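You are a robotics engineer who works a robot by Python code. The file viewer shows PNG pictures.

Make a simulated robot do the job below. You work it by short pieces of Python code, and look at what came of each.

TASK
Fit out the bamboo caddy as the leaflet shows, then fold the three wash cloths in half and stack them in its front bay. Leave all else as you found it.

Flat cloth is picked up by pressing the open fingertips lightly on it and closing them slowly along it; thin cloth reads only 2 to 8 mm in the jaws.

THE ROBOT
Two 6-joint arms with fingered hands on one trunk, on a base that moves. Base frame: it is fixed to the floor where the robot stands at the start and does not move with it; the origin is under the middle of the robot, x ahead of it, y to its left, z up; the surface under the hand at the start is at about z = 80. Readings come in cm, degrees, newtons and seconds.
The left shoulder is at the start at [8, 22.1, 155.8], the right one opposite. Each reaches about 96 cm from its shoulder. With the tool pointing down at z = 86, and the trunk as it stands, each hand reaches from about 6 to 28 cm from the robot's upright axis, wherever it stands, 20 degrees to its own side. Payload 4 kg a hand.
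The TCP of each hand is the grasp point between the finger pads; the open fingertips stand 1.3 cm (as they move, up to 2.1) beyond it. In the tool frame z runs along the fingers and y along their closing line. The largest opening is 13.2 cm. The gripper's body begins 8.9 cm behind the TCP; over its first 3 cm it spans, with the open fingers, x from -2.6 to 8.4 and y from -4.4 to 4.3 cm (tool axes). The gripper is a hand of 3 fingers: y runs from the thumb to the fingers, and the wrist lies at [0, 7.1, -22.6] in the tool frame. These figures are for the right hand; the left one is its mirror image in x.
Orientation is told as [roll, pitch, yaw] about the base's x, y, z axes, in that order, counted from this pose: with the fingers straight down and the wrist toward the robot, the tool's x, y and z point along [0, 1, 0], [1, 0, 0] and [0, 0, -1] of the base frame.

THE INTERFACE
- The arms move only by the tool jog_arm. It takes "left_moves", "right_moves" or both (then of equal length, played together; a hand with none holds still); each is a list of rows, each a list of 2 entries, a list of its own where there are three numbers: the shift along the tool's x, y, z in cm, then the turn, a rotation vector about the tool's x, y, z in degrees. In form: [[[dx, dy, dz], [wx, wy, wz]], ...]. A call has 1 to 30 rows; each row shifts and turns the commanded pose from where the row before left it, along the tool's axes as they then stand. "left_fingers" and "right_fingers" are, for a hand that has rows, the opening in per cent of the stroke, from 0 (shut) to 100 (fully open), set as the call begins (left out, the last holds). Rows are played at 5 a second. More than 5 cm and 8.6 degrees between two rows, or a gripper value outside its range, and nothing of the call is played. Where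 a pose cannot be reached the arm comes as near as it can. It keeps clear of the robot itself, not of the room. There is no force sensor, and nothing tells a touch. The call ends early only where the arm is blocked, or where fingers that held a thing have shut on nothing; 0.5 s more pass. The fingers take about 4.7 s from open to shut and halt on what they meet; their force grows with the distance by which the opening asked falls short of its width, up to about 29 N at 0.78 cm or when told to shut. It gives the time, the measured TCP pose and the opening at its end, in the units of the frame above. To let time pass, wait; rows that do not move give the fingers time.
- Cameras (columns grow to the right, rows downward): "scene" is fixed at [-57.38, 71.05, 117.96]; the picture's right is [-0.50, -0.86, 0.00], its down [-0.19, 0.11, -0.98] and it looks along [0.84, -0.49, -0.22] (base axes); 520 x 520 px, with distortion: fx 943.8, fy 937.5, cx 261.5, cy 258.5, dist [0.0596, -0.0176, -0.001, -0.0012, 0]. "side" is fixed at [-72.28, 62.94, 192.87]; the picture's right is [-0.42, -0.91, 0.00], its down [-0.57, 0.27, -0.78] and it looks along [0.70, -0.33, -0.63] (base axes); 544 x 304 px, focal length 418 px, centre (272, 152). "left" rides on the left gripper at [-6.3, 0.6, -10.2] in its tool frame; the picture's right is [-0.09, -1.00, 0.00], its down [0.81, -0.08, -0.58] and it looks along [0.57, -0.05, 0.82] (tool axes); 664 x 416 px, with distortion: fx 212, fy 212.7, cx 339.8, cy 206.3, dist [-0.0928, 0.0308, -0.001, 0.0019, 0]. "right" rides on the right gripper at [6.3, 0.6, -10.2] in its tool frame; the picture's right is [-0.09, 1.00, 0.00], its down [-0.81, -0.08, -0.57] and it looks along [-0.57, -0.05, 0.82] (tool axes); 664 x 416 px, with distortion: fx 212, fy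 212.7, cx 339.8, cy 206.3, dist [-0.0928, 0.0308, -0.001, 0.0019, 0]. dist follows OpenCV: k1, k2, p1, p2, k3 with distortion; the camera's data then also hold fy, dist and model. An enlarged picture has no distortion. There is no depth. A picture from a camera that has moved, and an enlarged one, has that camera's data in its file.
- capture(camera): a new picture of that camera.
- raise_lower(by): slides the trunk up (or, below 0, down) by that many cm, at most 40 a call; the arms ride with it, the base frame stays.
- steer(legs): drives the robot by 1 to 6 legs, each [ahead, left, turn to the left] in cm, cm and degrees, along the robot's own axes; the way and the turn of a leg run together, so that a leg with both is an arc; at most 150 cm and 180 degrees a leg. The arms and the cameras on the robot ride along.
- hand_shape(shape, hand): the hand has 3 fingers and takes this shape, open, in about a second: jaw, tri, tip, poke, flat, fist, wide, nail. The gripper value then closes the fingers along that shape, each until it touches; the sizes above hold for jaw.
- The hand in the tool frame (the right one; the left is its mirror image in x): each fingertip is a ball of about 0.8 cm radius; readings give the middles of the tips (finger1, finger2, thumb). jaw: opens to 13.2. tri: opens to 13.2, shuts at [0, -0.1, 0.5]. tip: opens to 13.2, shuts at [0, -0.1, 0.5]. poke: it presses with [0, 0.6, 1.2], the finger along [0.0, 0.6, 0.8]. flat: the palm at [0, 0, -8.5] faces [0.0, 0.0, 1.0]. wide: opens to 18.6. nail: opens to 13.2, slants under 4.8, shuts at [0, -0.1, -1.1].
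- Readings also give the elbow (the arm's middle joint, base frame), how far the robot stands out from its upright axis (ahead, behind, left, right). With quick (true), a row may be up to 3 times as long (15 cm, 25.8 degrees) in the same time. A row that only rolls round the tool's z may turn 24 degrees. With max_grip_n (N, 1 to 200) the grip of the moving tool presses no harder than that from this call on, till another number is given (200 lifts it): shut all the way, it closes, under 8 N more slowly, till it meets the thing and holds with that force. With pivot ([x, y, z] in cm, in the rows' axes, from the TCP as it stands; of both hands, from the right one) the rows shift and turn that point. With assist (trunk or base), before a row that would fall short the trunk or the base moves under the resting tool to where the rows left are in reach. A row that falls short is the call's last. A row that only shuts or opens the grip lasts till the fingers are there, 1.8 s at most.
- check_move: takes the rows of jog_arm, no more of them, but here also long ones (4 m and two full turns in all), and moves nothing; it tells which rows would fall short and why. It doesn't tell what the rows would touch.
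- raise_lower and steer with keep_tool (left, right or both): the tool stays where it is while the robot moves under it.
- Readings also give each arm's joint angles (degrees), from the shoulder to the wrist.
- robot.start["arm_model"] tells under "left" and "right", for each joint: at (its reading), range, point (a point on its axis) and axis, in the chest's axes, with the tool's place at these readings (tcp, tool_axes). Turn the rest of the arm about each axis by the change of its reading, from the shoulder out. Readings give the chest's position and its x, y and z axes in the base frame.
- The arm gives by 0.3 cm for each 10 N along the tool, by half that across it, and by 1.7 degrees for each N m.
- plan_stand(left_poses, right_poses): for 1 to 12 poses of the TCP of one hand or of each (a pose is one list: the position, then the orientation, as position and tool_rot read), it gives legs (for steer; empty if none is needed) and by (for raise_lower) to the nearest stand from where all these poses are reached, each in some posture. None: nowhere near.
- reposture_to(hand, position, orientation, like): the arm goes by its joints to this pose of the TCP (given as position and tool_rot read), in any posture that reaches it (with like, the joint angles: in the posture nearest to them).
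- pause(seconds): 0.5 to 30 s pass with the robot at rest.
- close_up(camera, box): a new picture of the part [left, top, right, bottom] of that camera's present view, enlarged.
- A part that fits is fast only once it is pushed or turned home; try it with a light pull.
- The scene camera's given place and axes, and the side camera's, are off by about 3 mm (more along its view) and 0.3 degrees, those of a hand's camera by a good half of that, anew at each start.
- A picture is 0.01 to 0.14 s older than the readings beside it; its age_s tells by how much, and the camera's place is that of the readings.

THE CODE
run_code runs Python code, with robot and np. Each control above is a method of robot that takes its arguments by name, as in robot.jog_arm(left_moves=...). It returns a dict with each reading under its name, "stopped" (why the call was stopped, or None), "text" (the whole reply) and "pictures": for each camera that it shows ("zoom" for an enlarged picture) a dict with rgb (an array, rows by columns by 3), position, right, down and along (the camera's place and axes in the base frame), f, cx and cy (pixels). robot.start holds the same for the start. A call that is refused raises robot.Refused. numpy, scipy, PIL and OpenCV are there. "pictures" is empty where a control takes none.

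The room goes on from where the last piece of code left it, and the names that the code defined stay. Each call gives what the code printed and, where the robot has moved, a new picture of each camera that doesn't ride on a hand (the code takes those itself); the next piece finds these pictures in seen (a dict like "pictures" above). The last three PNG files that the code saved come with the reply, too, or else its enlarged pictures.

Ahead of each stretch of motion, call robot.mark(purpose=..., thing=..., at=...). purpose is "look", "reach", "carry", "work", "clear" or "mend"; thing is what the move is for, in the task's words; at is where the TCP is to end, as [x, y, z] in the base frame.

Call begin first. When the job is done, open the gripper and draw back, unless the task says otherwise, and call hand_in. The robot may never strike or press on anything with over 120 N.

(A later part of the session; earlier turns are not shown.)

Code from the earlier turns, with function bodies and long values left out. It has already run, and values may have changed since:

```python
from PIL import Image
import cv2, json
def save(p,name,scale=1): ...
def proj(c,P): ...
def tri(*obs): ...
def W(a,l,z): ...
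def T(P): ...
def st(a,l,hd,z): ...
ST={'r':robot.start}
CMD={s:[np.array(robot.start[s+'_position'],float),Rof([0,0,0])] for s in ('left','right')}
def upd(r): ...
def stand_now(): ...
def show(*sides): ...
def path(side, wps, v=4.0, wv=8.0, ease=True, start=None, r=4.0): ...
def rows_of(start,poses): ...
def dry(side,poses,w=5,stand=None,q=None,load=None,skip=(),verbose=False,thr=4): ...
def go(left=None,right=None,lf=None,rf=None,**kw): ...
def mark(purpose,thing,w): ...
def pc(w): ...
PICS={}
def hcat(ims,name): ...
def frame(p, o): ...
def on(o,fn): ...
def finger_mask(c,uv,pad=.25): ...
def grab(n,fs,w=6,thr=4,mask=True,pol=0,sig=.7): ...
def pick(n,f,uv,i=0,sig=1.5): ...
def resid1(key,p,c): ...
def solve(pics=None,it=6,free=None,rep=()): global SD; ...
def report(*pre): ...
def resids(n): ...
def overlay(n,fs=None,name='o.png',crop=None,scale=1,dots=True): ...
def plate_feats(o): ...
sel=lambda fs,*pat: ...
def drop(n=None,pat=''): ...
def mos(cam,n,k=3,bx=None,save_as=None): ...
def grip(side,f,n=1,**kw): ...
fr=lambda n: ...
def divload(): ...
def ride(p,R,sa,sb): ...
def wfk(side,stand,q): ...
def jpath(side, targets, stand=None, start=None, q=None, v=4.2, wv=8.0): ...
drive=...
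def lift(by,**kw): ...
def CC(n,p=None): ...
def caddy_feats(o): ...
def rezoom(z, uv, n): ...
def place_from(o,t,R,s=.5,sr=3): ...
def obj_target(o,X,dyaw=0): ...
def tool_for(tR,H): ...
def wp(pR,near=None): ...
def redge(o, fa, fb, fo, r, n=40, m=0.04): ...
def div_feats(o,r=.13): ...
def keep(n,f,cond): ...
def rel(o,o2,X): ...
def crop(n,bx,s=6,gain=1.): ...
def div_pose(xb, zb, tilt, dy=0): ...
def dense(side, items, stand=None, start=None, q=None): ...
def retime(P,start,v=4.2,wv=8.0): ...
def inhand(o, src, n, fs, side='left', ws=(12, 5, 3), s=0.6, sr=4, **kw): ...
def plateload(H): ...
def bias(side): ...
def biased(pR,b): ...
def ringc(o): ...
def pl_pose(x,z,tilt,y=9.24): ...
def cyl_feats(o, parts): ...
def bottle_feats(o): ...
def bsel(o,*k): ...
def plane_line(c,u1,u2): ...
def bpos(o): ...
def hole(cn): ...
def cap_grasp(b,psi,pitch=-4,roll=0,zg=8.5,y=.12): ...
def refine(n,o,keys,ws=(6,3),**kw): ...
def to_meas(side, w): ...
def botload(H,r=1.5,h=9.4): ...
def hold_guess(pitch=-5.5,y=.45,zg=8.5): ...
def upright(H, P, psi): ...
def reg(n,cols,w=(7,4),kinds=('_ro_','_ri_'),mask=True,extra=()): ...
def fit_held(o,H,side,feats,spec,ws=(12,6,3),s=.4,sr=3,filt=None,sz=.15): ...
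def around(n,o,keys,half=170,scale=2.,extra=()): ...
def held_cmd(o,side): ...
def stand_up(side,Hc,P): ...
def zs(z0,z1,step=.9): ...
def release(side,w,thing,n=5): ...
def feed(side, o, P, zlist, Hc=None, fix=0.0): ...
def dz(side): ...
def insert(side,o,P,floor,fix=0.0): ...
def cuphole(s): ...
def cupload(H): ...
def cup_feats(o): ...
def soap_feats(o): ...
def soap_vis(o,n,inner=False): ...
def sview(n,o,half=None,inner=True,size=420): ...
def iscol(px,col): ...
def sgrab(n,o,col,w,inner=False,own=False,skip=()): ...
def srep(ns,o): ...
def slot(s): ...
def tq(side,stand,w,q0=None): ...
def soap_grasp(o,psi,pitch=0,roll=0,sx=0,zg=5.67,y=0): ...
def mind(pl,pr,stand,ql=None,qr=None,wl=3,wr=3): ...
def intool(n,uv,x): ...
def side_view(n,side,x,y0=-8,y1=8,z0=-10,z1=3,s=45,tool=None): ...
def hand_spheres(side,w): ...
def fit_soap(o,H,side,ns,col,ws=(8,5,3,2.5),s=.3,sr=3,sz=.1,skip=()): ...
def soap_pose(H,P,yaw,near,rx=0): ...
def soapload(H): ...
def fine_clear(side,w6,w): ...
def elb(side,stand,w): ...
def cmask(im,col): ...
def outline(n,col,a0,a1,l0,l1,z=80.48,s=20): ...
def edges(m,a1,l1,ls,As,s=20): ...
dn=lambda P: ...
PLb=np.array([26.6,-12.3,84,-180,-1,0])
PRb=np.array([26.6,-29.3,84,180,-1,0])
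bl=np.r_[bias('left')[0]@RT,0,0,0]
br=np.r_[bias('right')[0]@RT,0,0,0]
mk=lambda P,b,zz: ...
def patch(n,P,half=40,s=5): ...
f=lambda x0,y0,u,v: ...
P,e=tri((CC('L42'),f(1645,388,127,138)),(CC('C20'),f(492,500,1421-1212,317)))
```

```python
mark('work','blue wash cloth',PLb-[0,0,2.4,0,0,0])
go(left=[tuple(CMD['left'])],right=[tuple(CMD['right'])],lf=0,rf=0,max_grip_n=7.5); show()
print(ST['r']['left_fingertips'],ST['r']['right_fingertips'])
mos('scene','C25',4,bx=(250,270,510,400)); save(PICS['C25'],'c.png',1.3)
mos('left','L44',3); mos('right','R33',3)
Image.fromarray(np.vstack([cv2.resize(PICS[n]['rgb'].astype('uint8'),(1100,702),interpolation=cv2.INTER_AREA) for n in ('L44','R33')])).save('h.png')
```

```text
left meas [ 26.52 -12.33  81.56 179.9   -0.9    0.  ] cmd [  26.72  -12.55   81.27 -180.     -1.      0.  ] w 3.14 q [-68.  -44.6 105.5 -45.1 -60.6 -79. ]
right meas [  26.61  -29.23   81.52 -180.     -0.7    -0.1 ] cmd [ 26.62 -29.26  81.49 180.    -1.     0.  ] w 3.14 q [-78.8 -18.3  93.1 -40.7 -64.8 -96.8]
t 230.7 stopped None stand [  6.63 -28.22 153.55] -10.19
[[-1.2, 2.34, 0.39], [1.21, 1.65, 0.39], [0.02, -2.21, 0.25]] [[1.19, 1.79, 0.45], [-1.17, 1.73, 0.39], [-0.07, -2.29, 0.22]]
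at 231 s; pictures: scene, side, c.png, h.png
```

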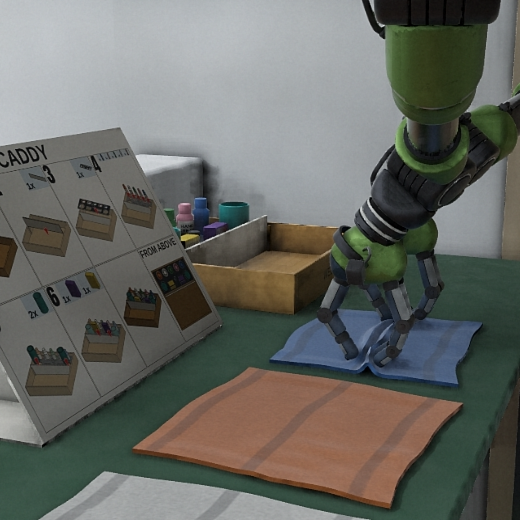

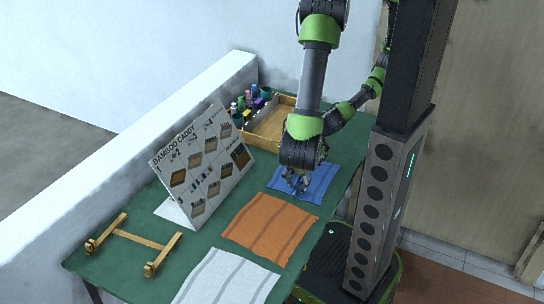

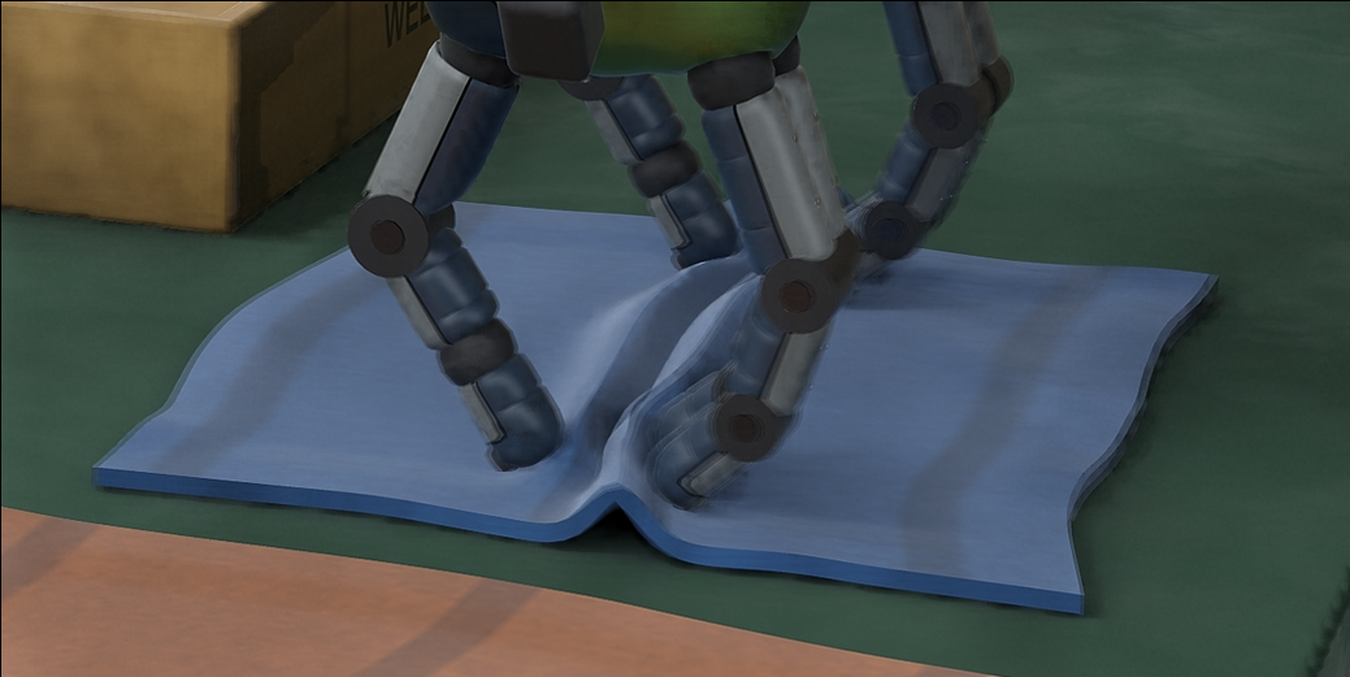

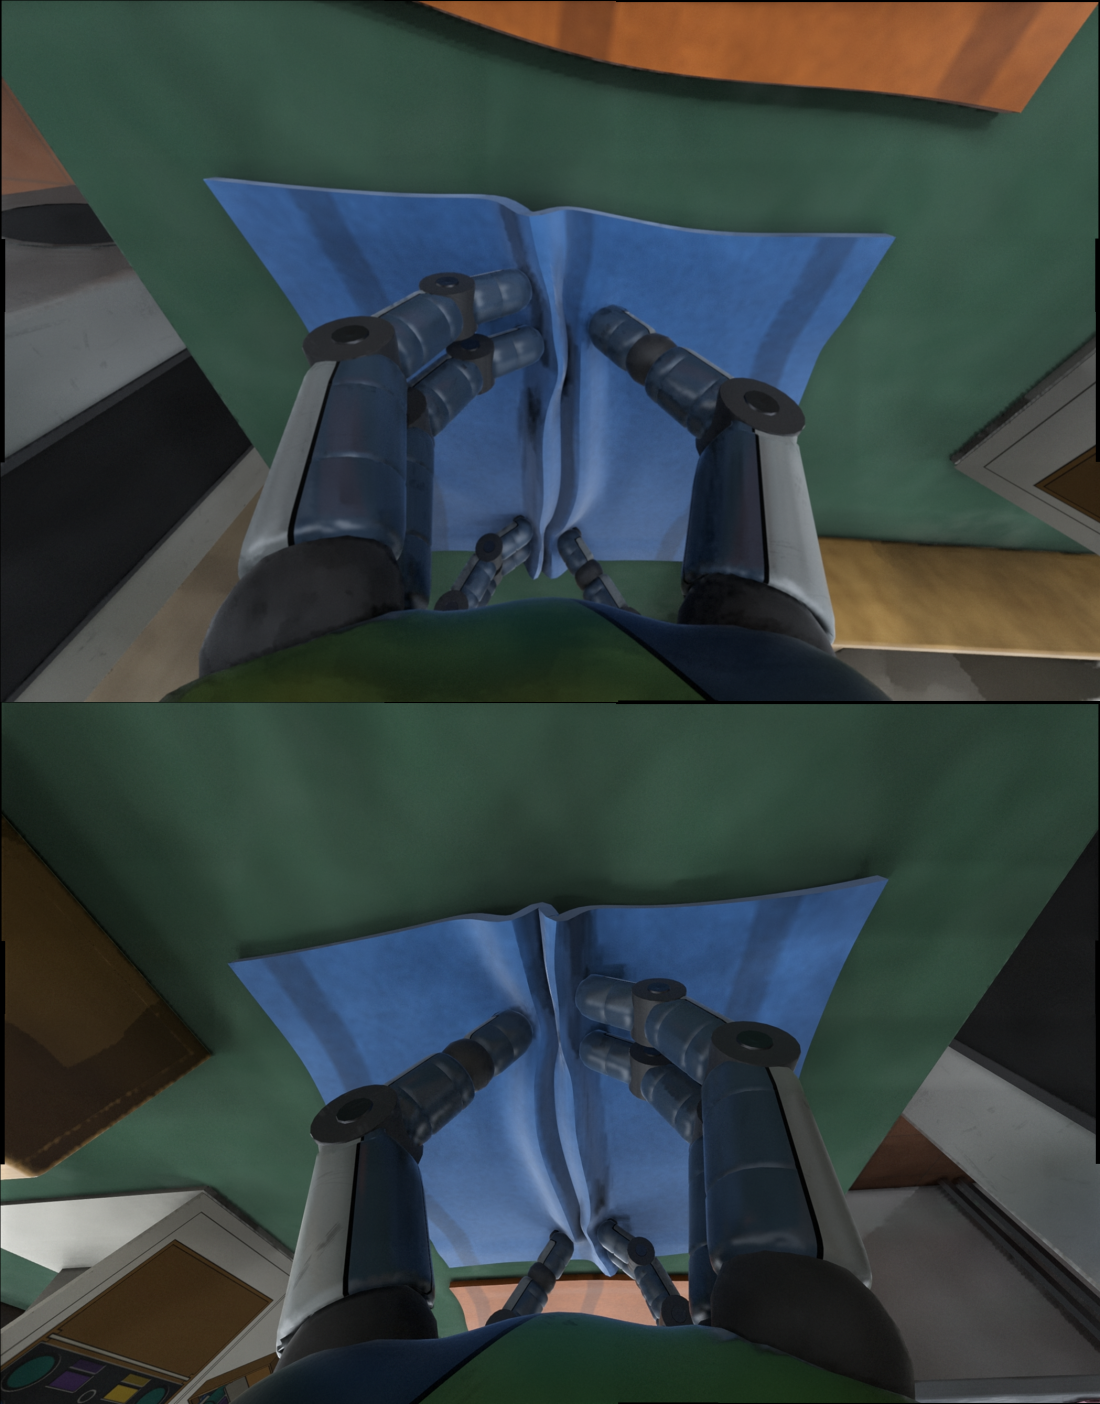

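```python
go(left=[tuple(CMD['left'])]*3,right=[tuple(CMD['right'])]*3,lf=0,rf=0); show()
print(ST['r']['left_fingertips'],ST['r']['right_fingertips'])
def look(tag):
    mos('scene','C'+tag,4,bx=(230,230,520,410)); 
    mos('left','L'+tag,3); mos('right','R'+tag,3)
    Image.fromarray(np.vstack([cv2.resize(PICS[n]['rgb'].astype('uint8'),(1100,702),interpolation=cv2.INTER_AREA) for n in ('L'+tag,'R'+tag)])).save('h.png'); save(PICS['C'+tag],'c.png',1.15)
look('b1')
```

```text
left meas [ 26.6  -12.36  81.6  179.9   -0.8    0.  ] cmd [  26.72  -12.55   81.27 -180.     -1.      0.  ] w 1.79 q [-68.  -44.6 105.6 -45.2 -60.7 -78.9]
right meas [  26.69  -29.19   81.57 -179.9    -0.6    -0.1 ] cmd [ 26.62 -29.26  81.49 180.    -1.     0.  ] w 1.54 q [-78.8 -18.3  93.2 -40.8 -64.8 -96.7]
t 232.6 stopped None stand [  6.68 -28.22 153.56] -10.2
[[-1.16, 1.44, 0.39], [1.19, 0.77, 0.41], [-0.05, -1.63, 0.13]] [[1.24, 0.8, 0.31], [-1.12, 0.98, 0.37], [-0.02, -1.63, 0.17]]
at 233 s; pictures: scene, side, h.png, c.png
```

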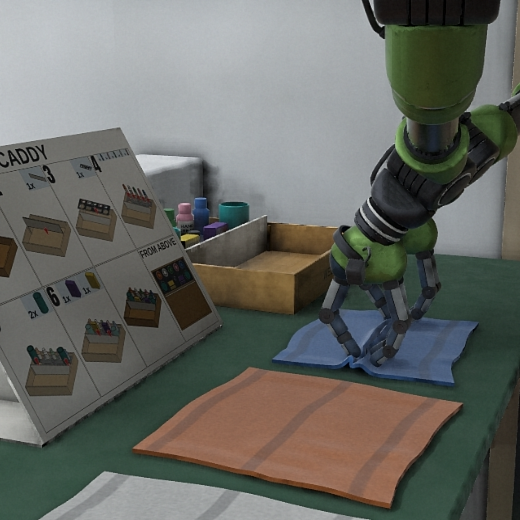

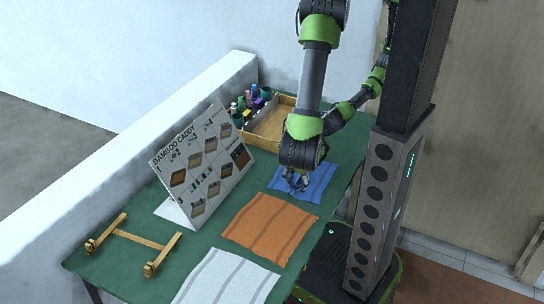

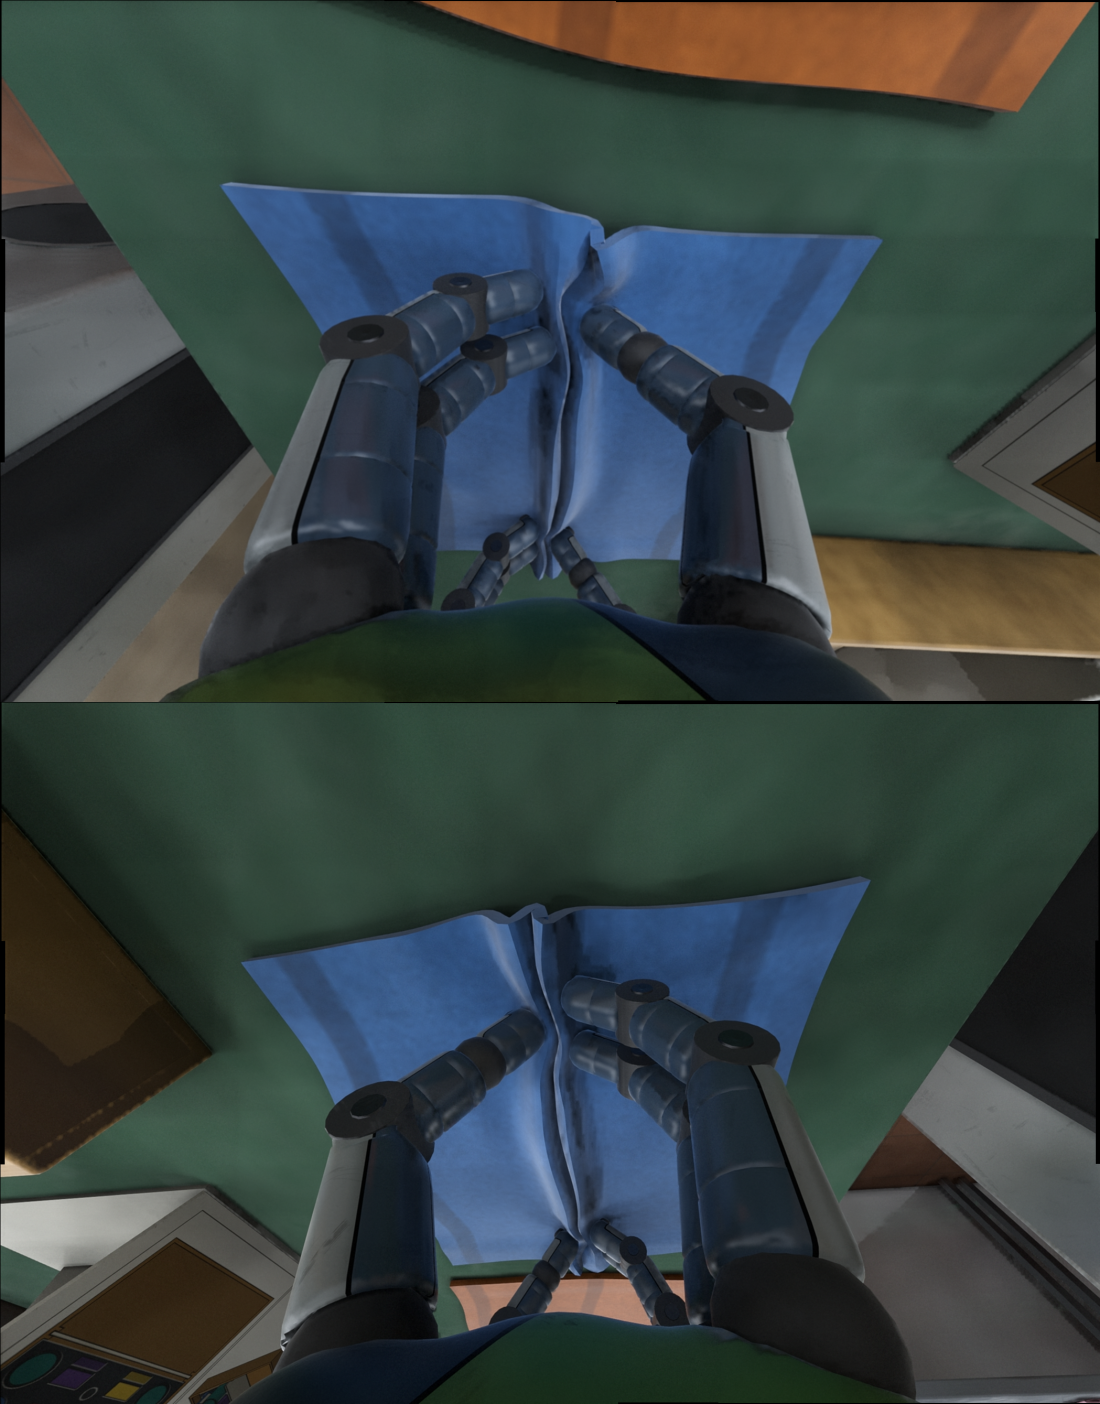

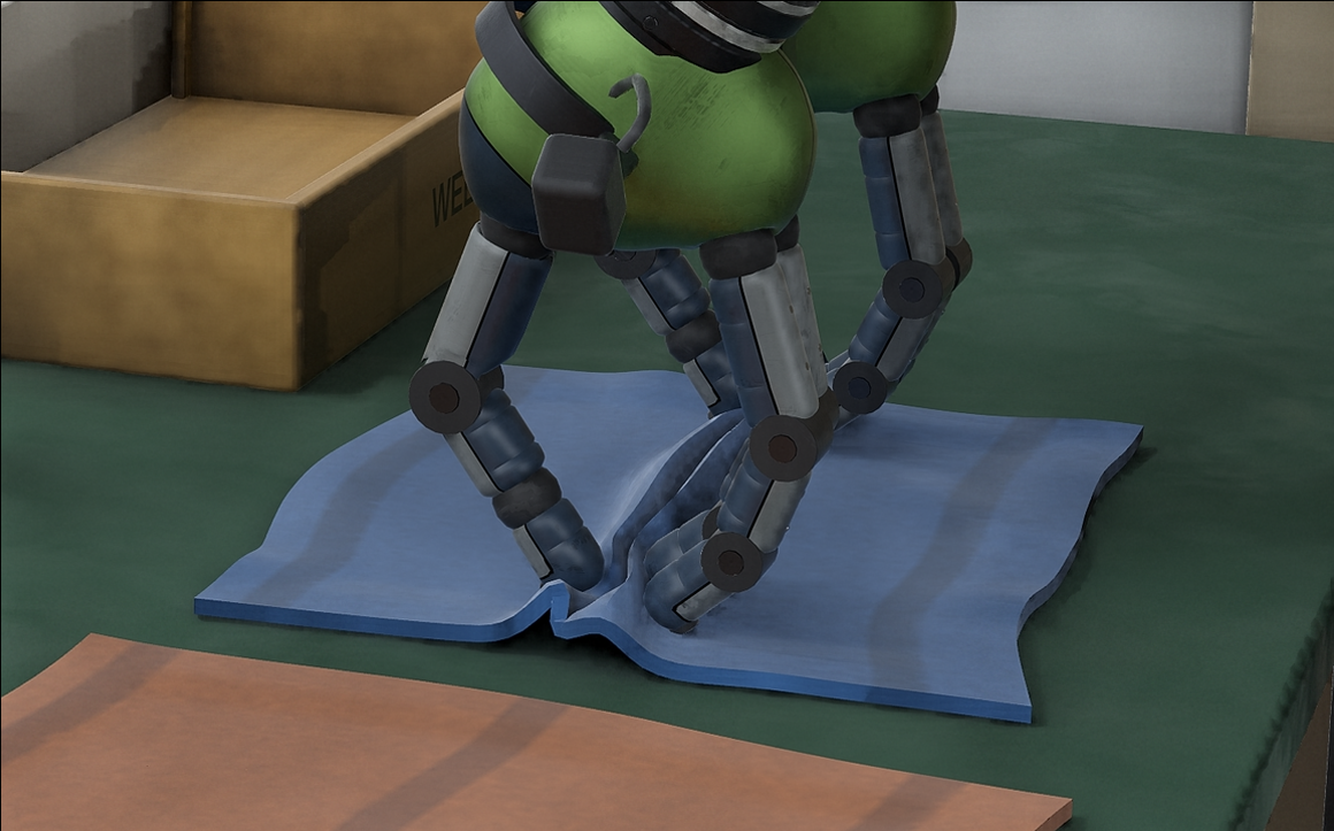

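```python
go(left=[tuple(CMD['left'])],right=[tuple(CMD['right'])],lf=0,rf=0,max_grip_n=18); show()
print(ST['r']['left_fingertips'],ST['r']['right_fingertips'])
look('b2')
```

```text
left meas [ 26.57 -12.37  81.59 179.9   -0.8    0.1 ] cmd [  26.72  -12.55   81.27 -180.     -1.      0.  ] w 1.41 q [-68.1 -44.6 105.5 -45.3 -60.6 -78.8]
right meas [  26.6   -29.17   81.56 -179.9    -0.7    -0.1 ] cmd [ 26.62 -29.26  81.49 180.    -1.     0.  ] w 1.22 q [-78.8 -18.3  93.2 -40.6 -64.7 -96.8]
t 233.5 stopped None stand [  6.64 -28.21 153.56] -10.19
[[-1.15, 1.08, 0.32], [1.16, 0.76, 0.28], [0.07, -1.1, 0.13]] [[1.25, 0.72, 0.26], [-1.15, 0.78, 0.42], [0.01, -1.3, 0.23]]
at 234 s; pictures: scene, side, h.png, c.png
```

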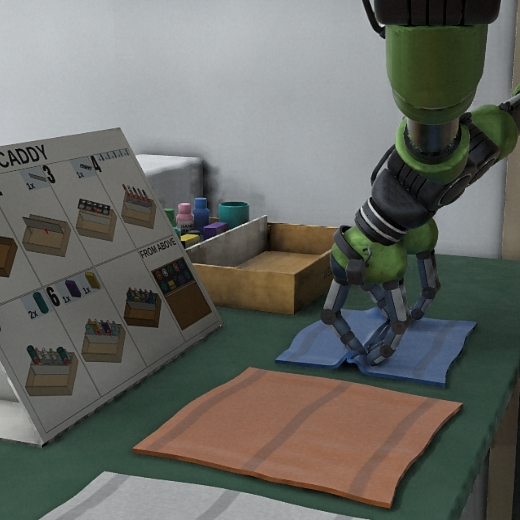

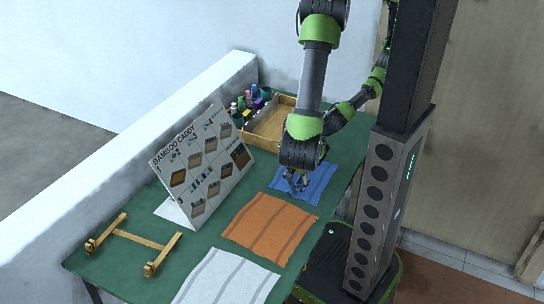

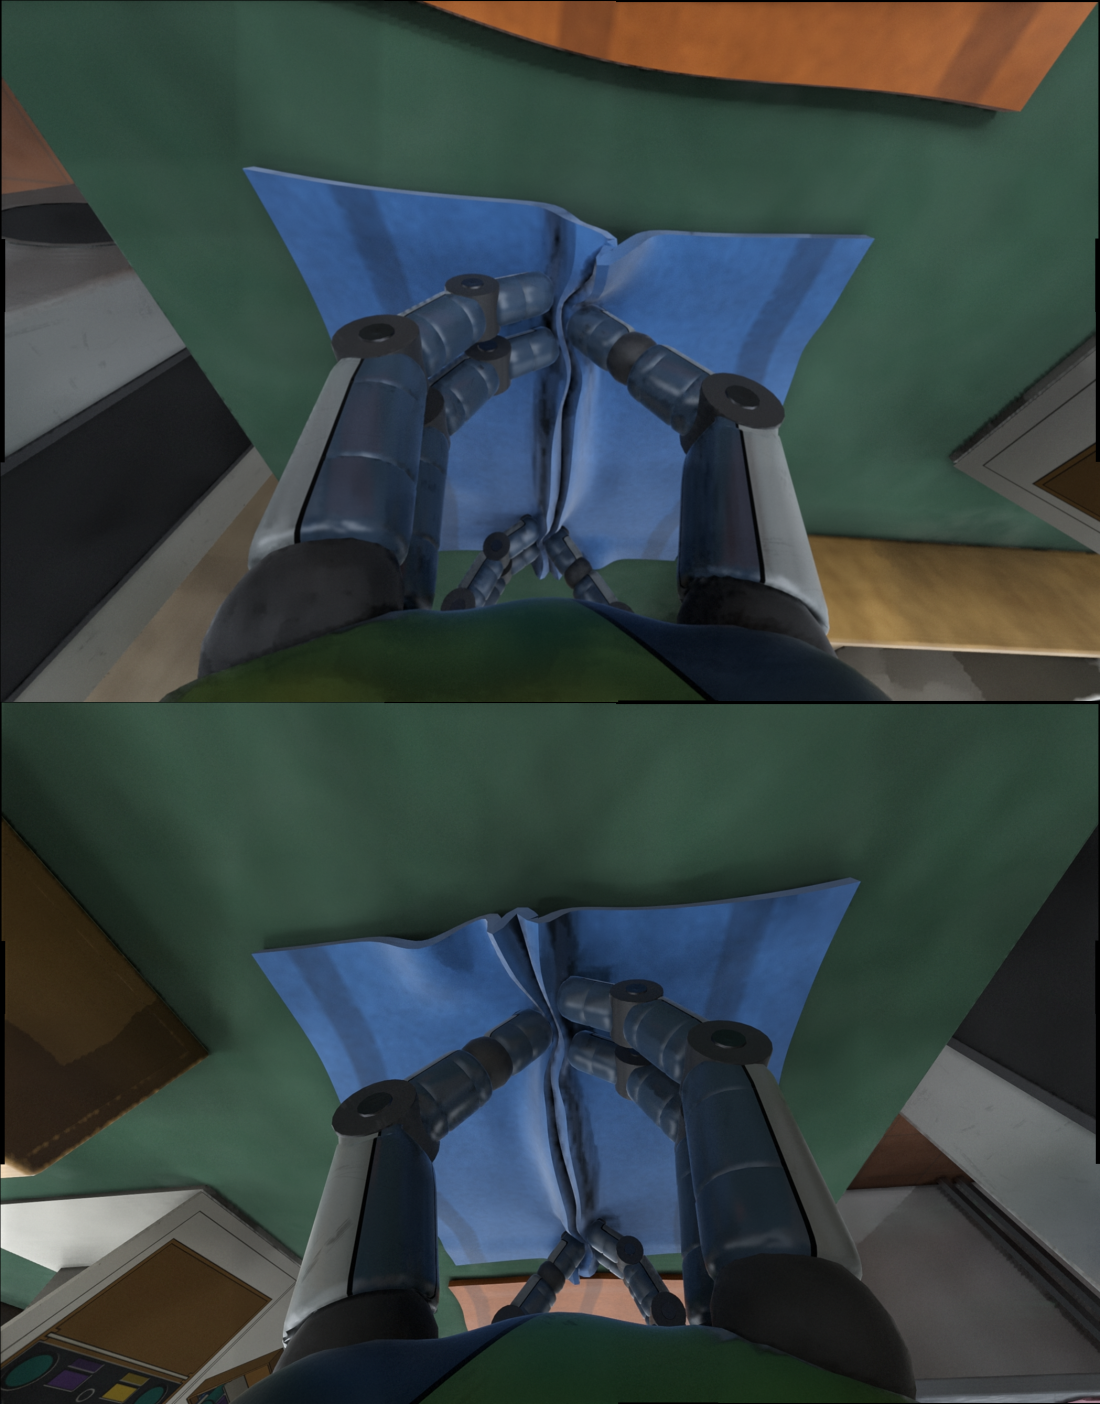

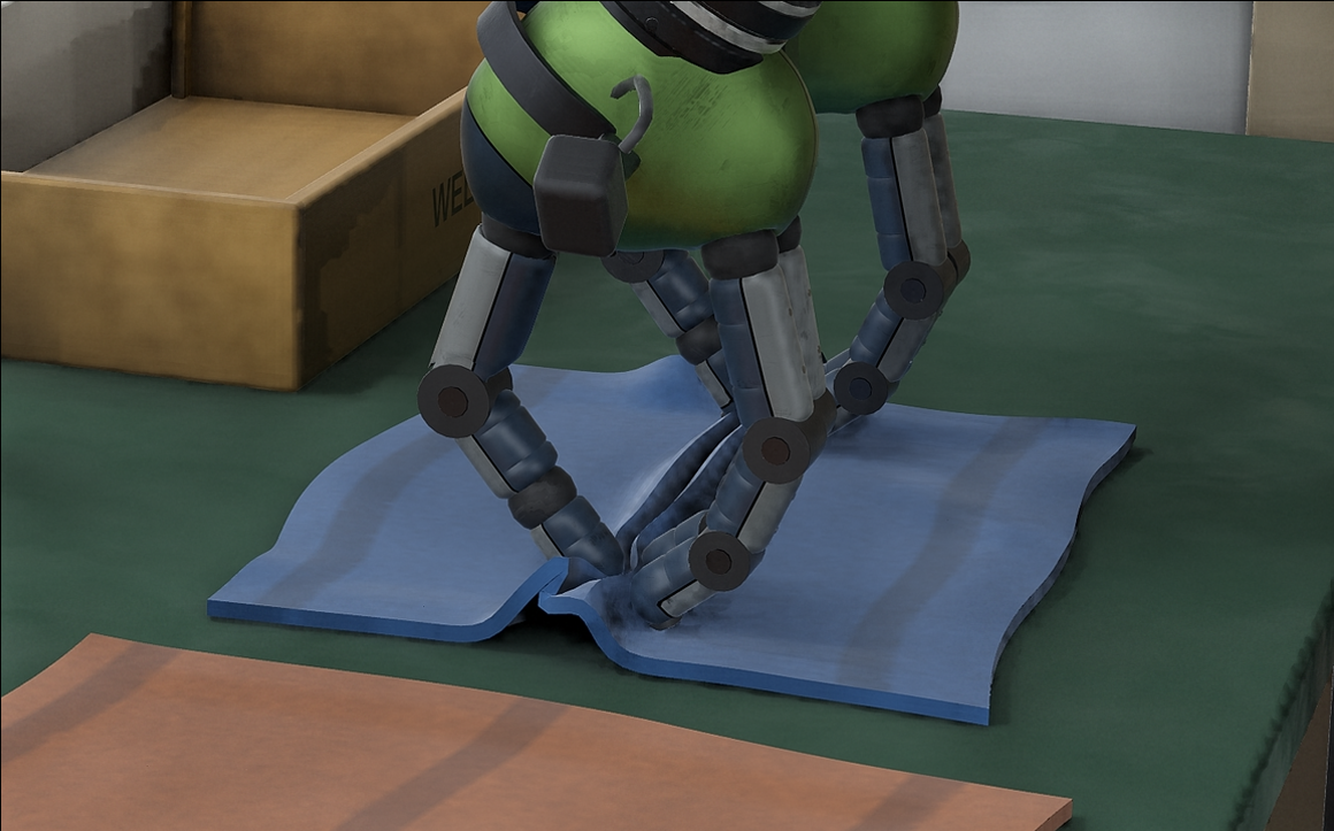

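```python
def both(wps,d,v=3,r=3,bl_=None,br_=None,start=None,**kw):
    # centre waypoints (a,l,z,pitch); hands d to each side
    L=[np.r_[w[0],w[1]+d,w[2],-180,w[3],0]+(bl if bl_ is None else bl_) for w in wps]; R_=[np.r_[w[0],w[1]-d,w[2],180,w[3],0]+(br if br_ is None else br_) for w in wps]
    pl=path('left',L,v=v,r=r,start=start and start[0],**kw); pr=path('right',R_,v=v,r=r,start=start and start[1],**kw)
    if len(pl)!=len(pr):
        for vv in np.linspace(.85,1.15,31)[np.argsort(abs(np.linspace(.85,1.15,31)-1))]:
            pr=path('right',R_,v=v*vv,r=r,start=start and start[1],**kw)
            if len(pr)==len(pl): break
    return pl,pr
pl,pr=both([(26.6,-20.8,88,-1),(27.5,-21.5,94.5,-1)],8.5,v=1.6)
print(len(pl),len(pr)); dry('left',pl,w=1); dry('right',pr,w=1)
mark('work','blue wash cloth',(27.5,-13,94.5))
go(left=pl,right=pr); show(); print(ST['r']['left_fingertips'],ST['r']['right_fingertips'])
look('b3')
```

```text
11 11
left n 11 ikerr 0.00 margin (14.4, 1, 10) maxdq 3 qend [ -55.  -52.  131.  -39.  -66. -103.] {'table': (0.5, 0, 23)}
right n 11 ikerr 0.00 margin (28.8, 2, 10) maxdq 3 qend [ -75.  -22.  118.  -35.  -79. -114.] {'table': (0.7, 0, 23)}
left meas [ 27.39 -13.05  94.52 179.8   -0.8    0.  ] cmd [  27.62  -13.25   94.39 -180.     -1.      0.  ] w 1.25 q [-61.2 -52.5 131.  -39.8 -69.3 -97.3]
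right meas [  27.46  -29.97   94.49 -180.     -0.7     0.  ] cmd [ 27.52 -29.96  94.61 180.    -1.     0.  ] w 1.09 q [ -76.3  -22.6  118.3  -36.   -79.7 -112.5]
t 236.2 stopped None stand [  6.68 -28.2  153.55] -10.2
[[-1.21, 0.81, 0.33], [1.25, 0.78, 0.42], [0.07, -1.1, 0.13]] [[1.27, 0.59, 0.3], [-1.29, 0.75, 0.38], [0.01, -1.3, 0.23]]
Traceback (most recent call last):
  File "code126", line 14, in <module>
    look('b3')
    ~~~~^^^^^^
  File "code124", line 5, in look
    mos('left','L'+tag,3); mos('right','R'+tag,3)
    ~~~^^^^^^^^^^^^^^^^^^
  File "code18", line 8, in mos
    c=mosaic(cam,n,k,bx,save_as)
  File "code12", line 23, in mosaic
    assert max(abs(np.array(t['along'])-c['along']).max() for t in tiles)<1e-6
           ^^^^^^^^^^^^^^^^^^^^^^^^^^^^^^^^^^^^^^^^^^^^^^^^^^^^^^^^^^^^^^^^^^^
AssertionError
at 238 s; pictures: scene, side, 1454_zoom.png, 1455_zoom.png, 1456_zoom.png
```

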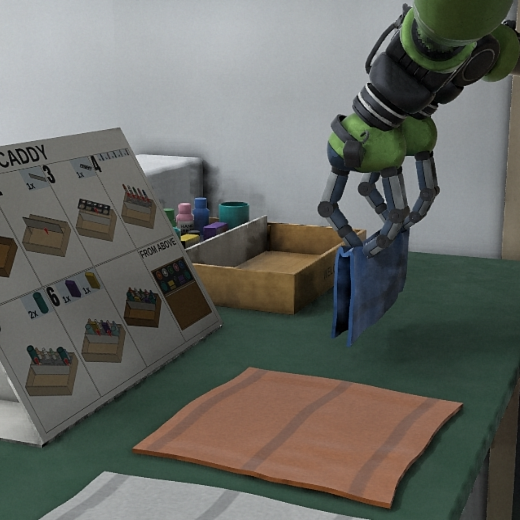

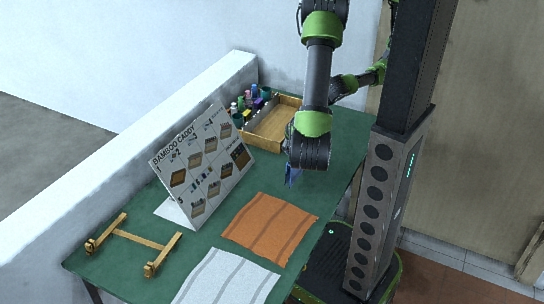

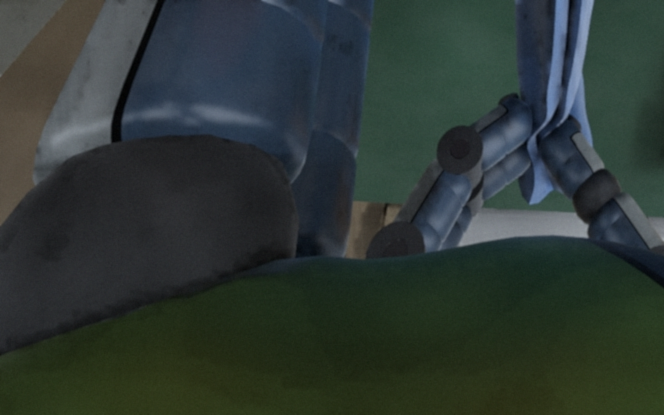

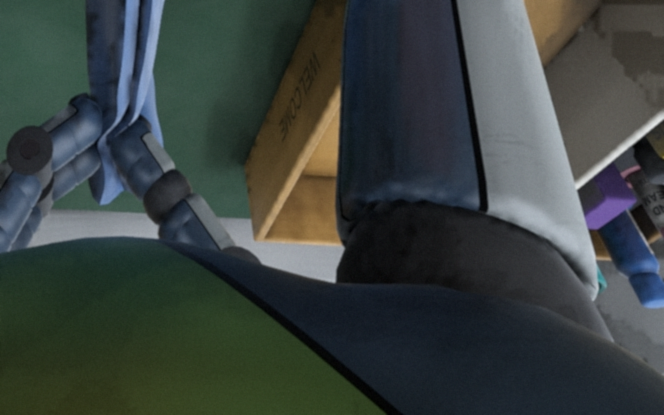

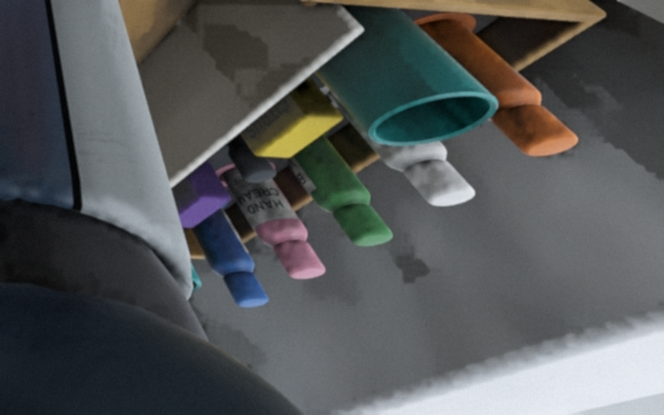

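```python
upd(robot.capture(camera='scene')) if False else None
mos('scene','Cb3',6,bx=(300,190,440,360)); save(PICS['Cb3'],'c.png',1.0)
mos('side','Sb3',6,bx=(250,130,340,210))
mos('left','Lb3',3); mos('right','Rb3',3)
Image.fromarray(np.vstack([crop(n,(750,250,1450,1150),1,1.3) for n in ('Lb3',)]+[])).save('h0.png')
hcat([crop(n,(750,250,1450,1150),1,1.3) for n in ('Lb3','Rb3')],'h.png')
```

```text
at 238 s; pictures: c.png, h0.png, h.png
```

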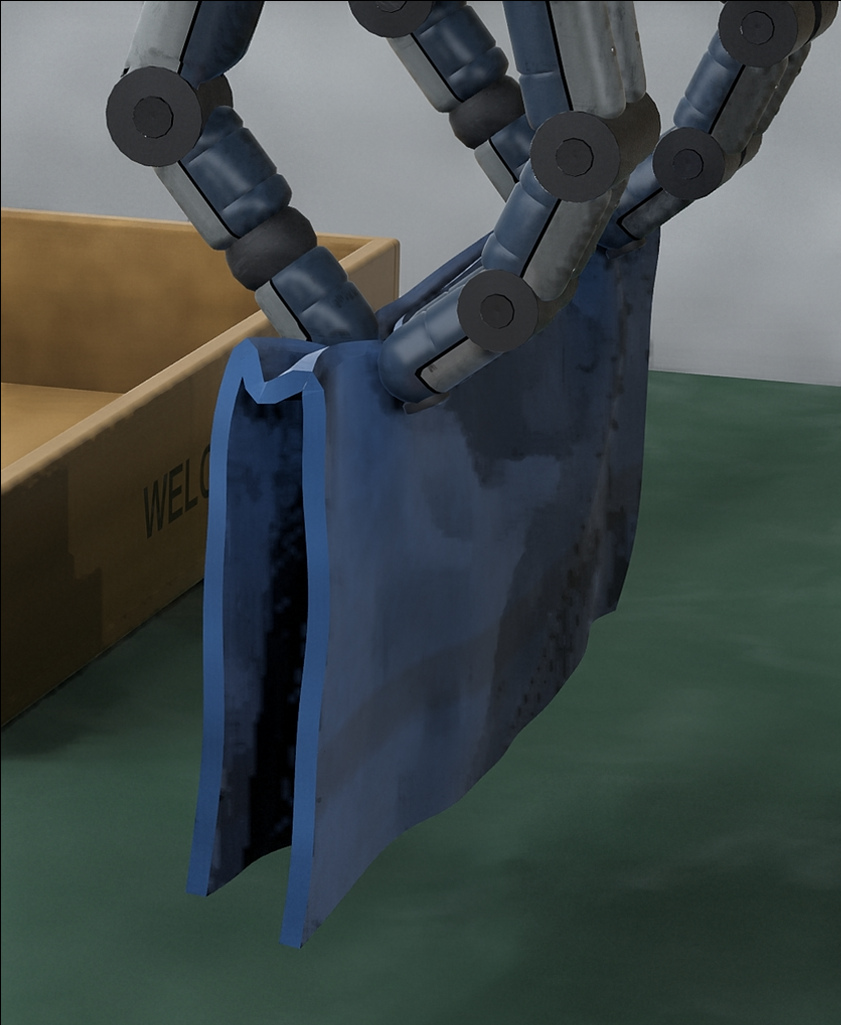

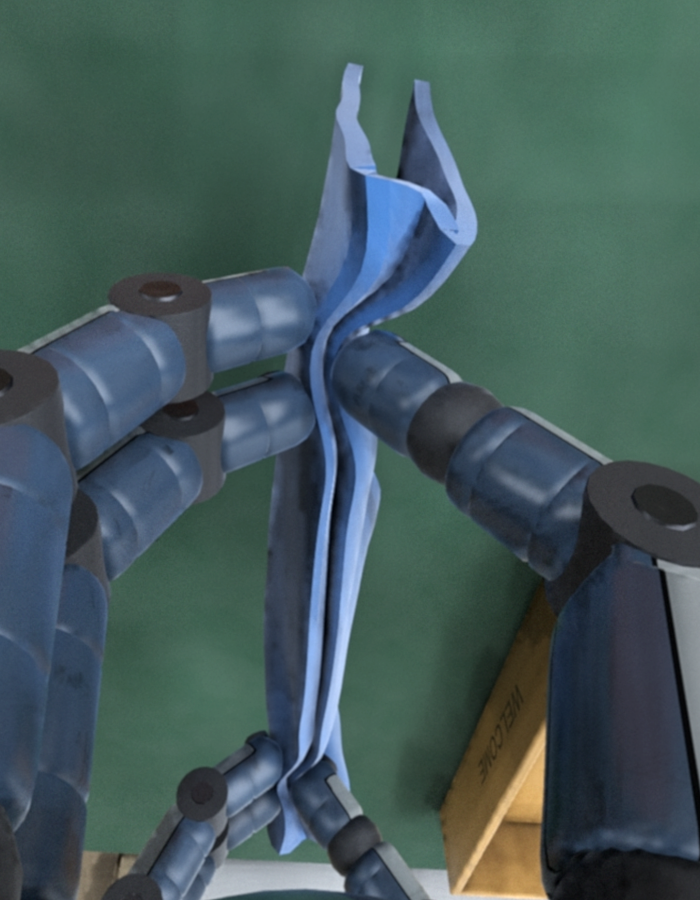

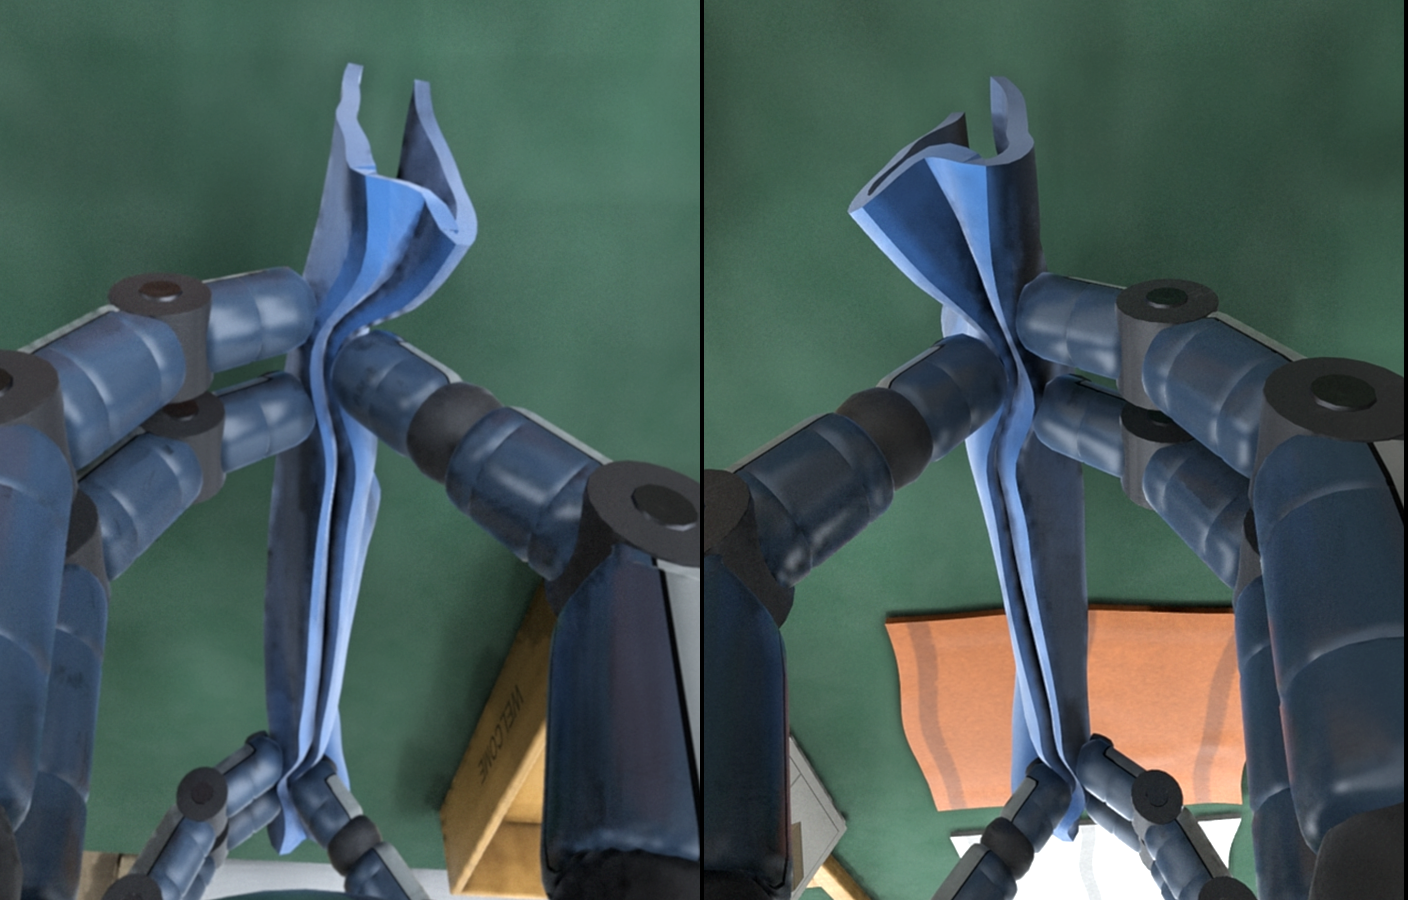

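```python
print(ST['r']['stands out'])
c=CC('Cb3'); cl=CC('Lb3')
for nm,us,ul in (('near',(291,945),(750+353,250+66)),('far',(198,893),(750+422,250+81)),('ridgeFar',(245,340),(750+468,250+243))):
    P,e=tri((c,np.array(us,float)),(cl,np.array(ul,float))); print(nm,T(P),e)
s0=stand_now(); s1=st(6.8,-38,-10.2,153.55); dl=-38-T([s0[0],s0[1],0])[1]; print(dl)
LC=-46.45
pl,pr=both([(35.5,LC-dl,92.3,-1)],8.5,v=3)
ql=dry('left',pl,w=1); qr=dry('right',pr,w=1,thr=12); print(mind(pl,pr,s0))
stt=(ride(*pl[-1],s0,s1),ride(*pr[-1],s0,s1))
SW=[(43,LC,90.5,-1),(49,LC,88.2,-1),(52.5,LC,86,-1),(54,LC,83.4,0)]
p2,p3=both(SW,8.5,v=1.6,start=stt)
dry('left',p2,w=2,stand=s1,q=ql); dry('right',[stt[1]]+p3,w=2,stand=s1,q=qr,thr=12); print(mind(p2,p3,s1,ql,qr))
```

```text
[29.0, 29.0, 54.0, 39.0]
near [27.82 -9.02 83.  ] [0.02 0.02]
far [29.82 -9.14 83.78] [0.02 0.02]
ridgeFar [ 29.47 -10.12  94.69] [0.09 0.09]
-9.79796369061917
left n 8 ikerr 0.00 margin (16.0, 1, 0) maxdq 5 qend [ -53.  -23.  115.  -35.  -75. -113.] {}
right n 8 ikerr 0.00 margin (16.3, 5, 7) maxdq 9 qend [ -30.  -29.  119.  -15.  -53. -156.] {'wall': (10.5, 1, 46), 'table': (11.1, 7, 23), 'cadF': (6.9, 7, 23)}
[5.7, 5.7, 5.7, 5.7, 5.7, 5.7, 5.7, 5.7]
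left n 16 ikerr 0.00 margin (32.5, 2, 0) maxdq 4 qend [ -26.   -3.   82.  -30.  -49. -131.] {'table': (2.0, 15, 21), 'cadF': (2.3, 7, 21), 'divider': (-0.0, 15, 8), 'plate': (2.7, 15, 11), 'cupL': (2.8, 15, 8), 'yellowS': (3.7, 15, 8)}
right n 17 ikerr 0.00 margin (6.4, 5, 13) maxdq 4 qend [ -20.   -0.   79.  -10.  -40. -165.] {'wall': (8.7, 0, 46), 'table': (2.2, 16, 21), 'cadF': (2.5, 8, 21), 'cadR': (6.2, 15, 9), 'pink': (9.7, 16, 8), 'blue': (9.9, 16, 8), 'green': (11.8, 16, 8), 'divider': (0.1, 16, 8), 'plate': (2.9, 16, 11), 'knob': (8.9, 16, 8), 'cupR': (2.7, 16, 8), 'purpleS': (3.8, 16, 8), 'yellowS': (11.6, 16, 8)}
[5.7, 5.7, 5.7, 5.7, 5.7, 5.7, 5.7, 5.7, 5.7, 5.7, 5.7, 5.7, 5.7, 5.7, 5.7, 5.7]
at 238 s; pictures: none, as the robot has not moved
```

```python
mark('carry','blue wash cloth',(54,LC+8.5,83.6))
go(left=pl,right=pr)
drive(6.8,-38,-10.2); show(); print(ST['r']['stands out'])
def snap(tag,bx=(170,170,420,350),k=4,hands=True):
    for it in range(3):
        try:
            mos('scene','C'+tag,k,bx=bx)
            if hands: mos('left','L'+tag,3); mos('right','R'+tag,3)
            break
        except AssertionError: print('moving')
    if hands: Image.fromarray(np.vstack([cv2.resize(PICS[n]['rgb'].astype('uint8'),(1100,702),interpolation=cv2.INTER_AREA) for n in ('L'+tag,'R'+tag)])).save('h.png')
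    save(PICS['C'+tag],'c.png',1300/PICS['C'+tag]['rgb'].shape[1])
bl=br=np.zeros(6)
SW=[(43,LC,90.5,-1),(49,LC,88.2,0),(52.5,LC,86,2),(54,LC,83.7,3)]
p2,p3=both(SW,8.5,v=1.6); print(len(p2),len(p3))
dry('left',p2,w=1); dry('right',p3,w=1)
r=robot.check_move(left_moves=rows_of(CMD['left'],p2),right_moves=rows_of(CMD['right'],p3)); print(r['text'][:600])
```

```text
left meas [ 35.46 -37.94  92.26 179.7   -0.8    0.  ] cmd [ 35.46 -37.94  92.26 179.7   -0.8    0.  ] w 1.25 q [ -54.2  -24.2  115.7  -36.1  -75.3 -111.5]
right meas [ 35.55 -54.86  92.36 179.9   -0.7    0.  ] cmd [ 35.55 -54.86  92.36 179.9   -0.7    0.  ] w 1.09 q [ -30.   -30.   119.4  -15.6  -52.7 -154.9]
t 242.8 stopped None stand [  6.78 -37.82 153.55] -10.31
[37.0, 29.0, 39.0, 37.0]
16 16
left n 16 ikerr 0.00 margin (32.0, 2, 0) maxdq 3 qend [ -27.   -4.   84.  -33.  -48. -127.] {'table': (2.3, 15, 21), 'cadF': (2.5, 7, 21), 'divider': (0.8, 15, 8), 'plate': (3.5, 15, 11), 'cupL': (3.2, 15, 8)}
right n 16 ikerr 0.00 margin (7.0, 5, 10) maxdq 4 qend [ -20.   -2.   81.  -11.  -37. -164.] {'table': (2.3, 15, 21), 'cadF': (2.5, 7, 21), 'divider': (0.8, 15, 8), 'plate': (3.5, 15, 11), 'cupR': (3.1, 15, 8)}
every row is in reach
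left fingertips at the last pose, as now bent (base frame): [[64.7, 3.0, 83.3], [66.3, 1.3, 83.2], [67.0, 3.3, 83.6]]
right fingertips at the last pose, as now bent (base frame): [[76.6, -12.1, 83.4], [75.0, -10.2, 83.3], [77.3, -10.0, 83.6]]
at 243 s; pictures: scene, side
```

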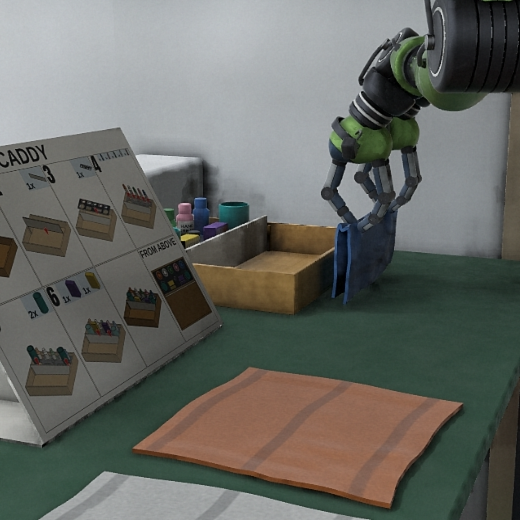

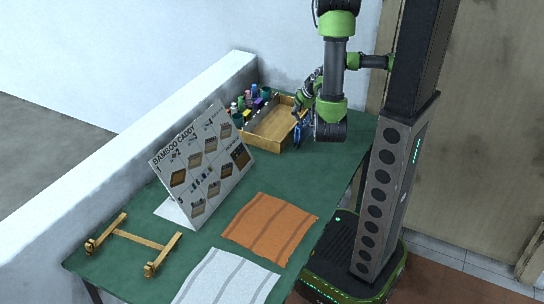

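```python
mark('carry','blue wash cloth',(54,LC+8.5,83.7))
go(left=p2,right=p3); show()
snap('b4')
```

```text
left meas [ 54.04 -38.16  83.71 179.9    2.8    0.1 ] cmd [  54.    -37.95   83.7  -180.      3.      0.  ] w 1.09 q [ -26.9   -4.9   84.5  -33.3  -48.2 -127.3]
right meas [ 54.01 -55.08  83.66 180.     2.9   -0.2 ] cmd [ 54.   -54.95  83.7  180.     3.     0.  ] w 1.06 q [ -20.4   -2.5   81.9  -11.2  -37.4 -163.5]
t 246.7 stopped None stand [  6.95 -38.06 153.55] -10.31
at 247 s; pictures: scene, side, h.png, c.png
```

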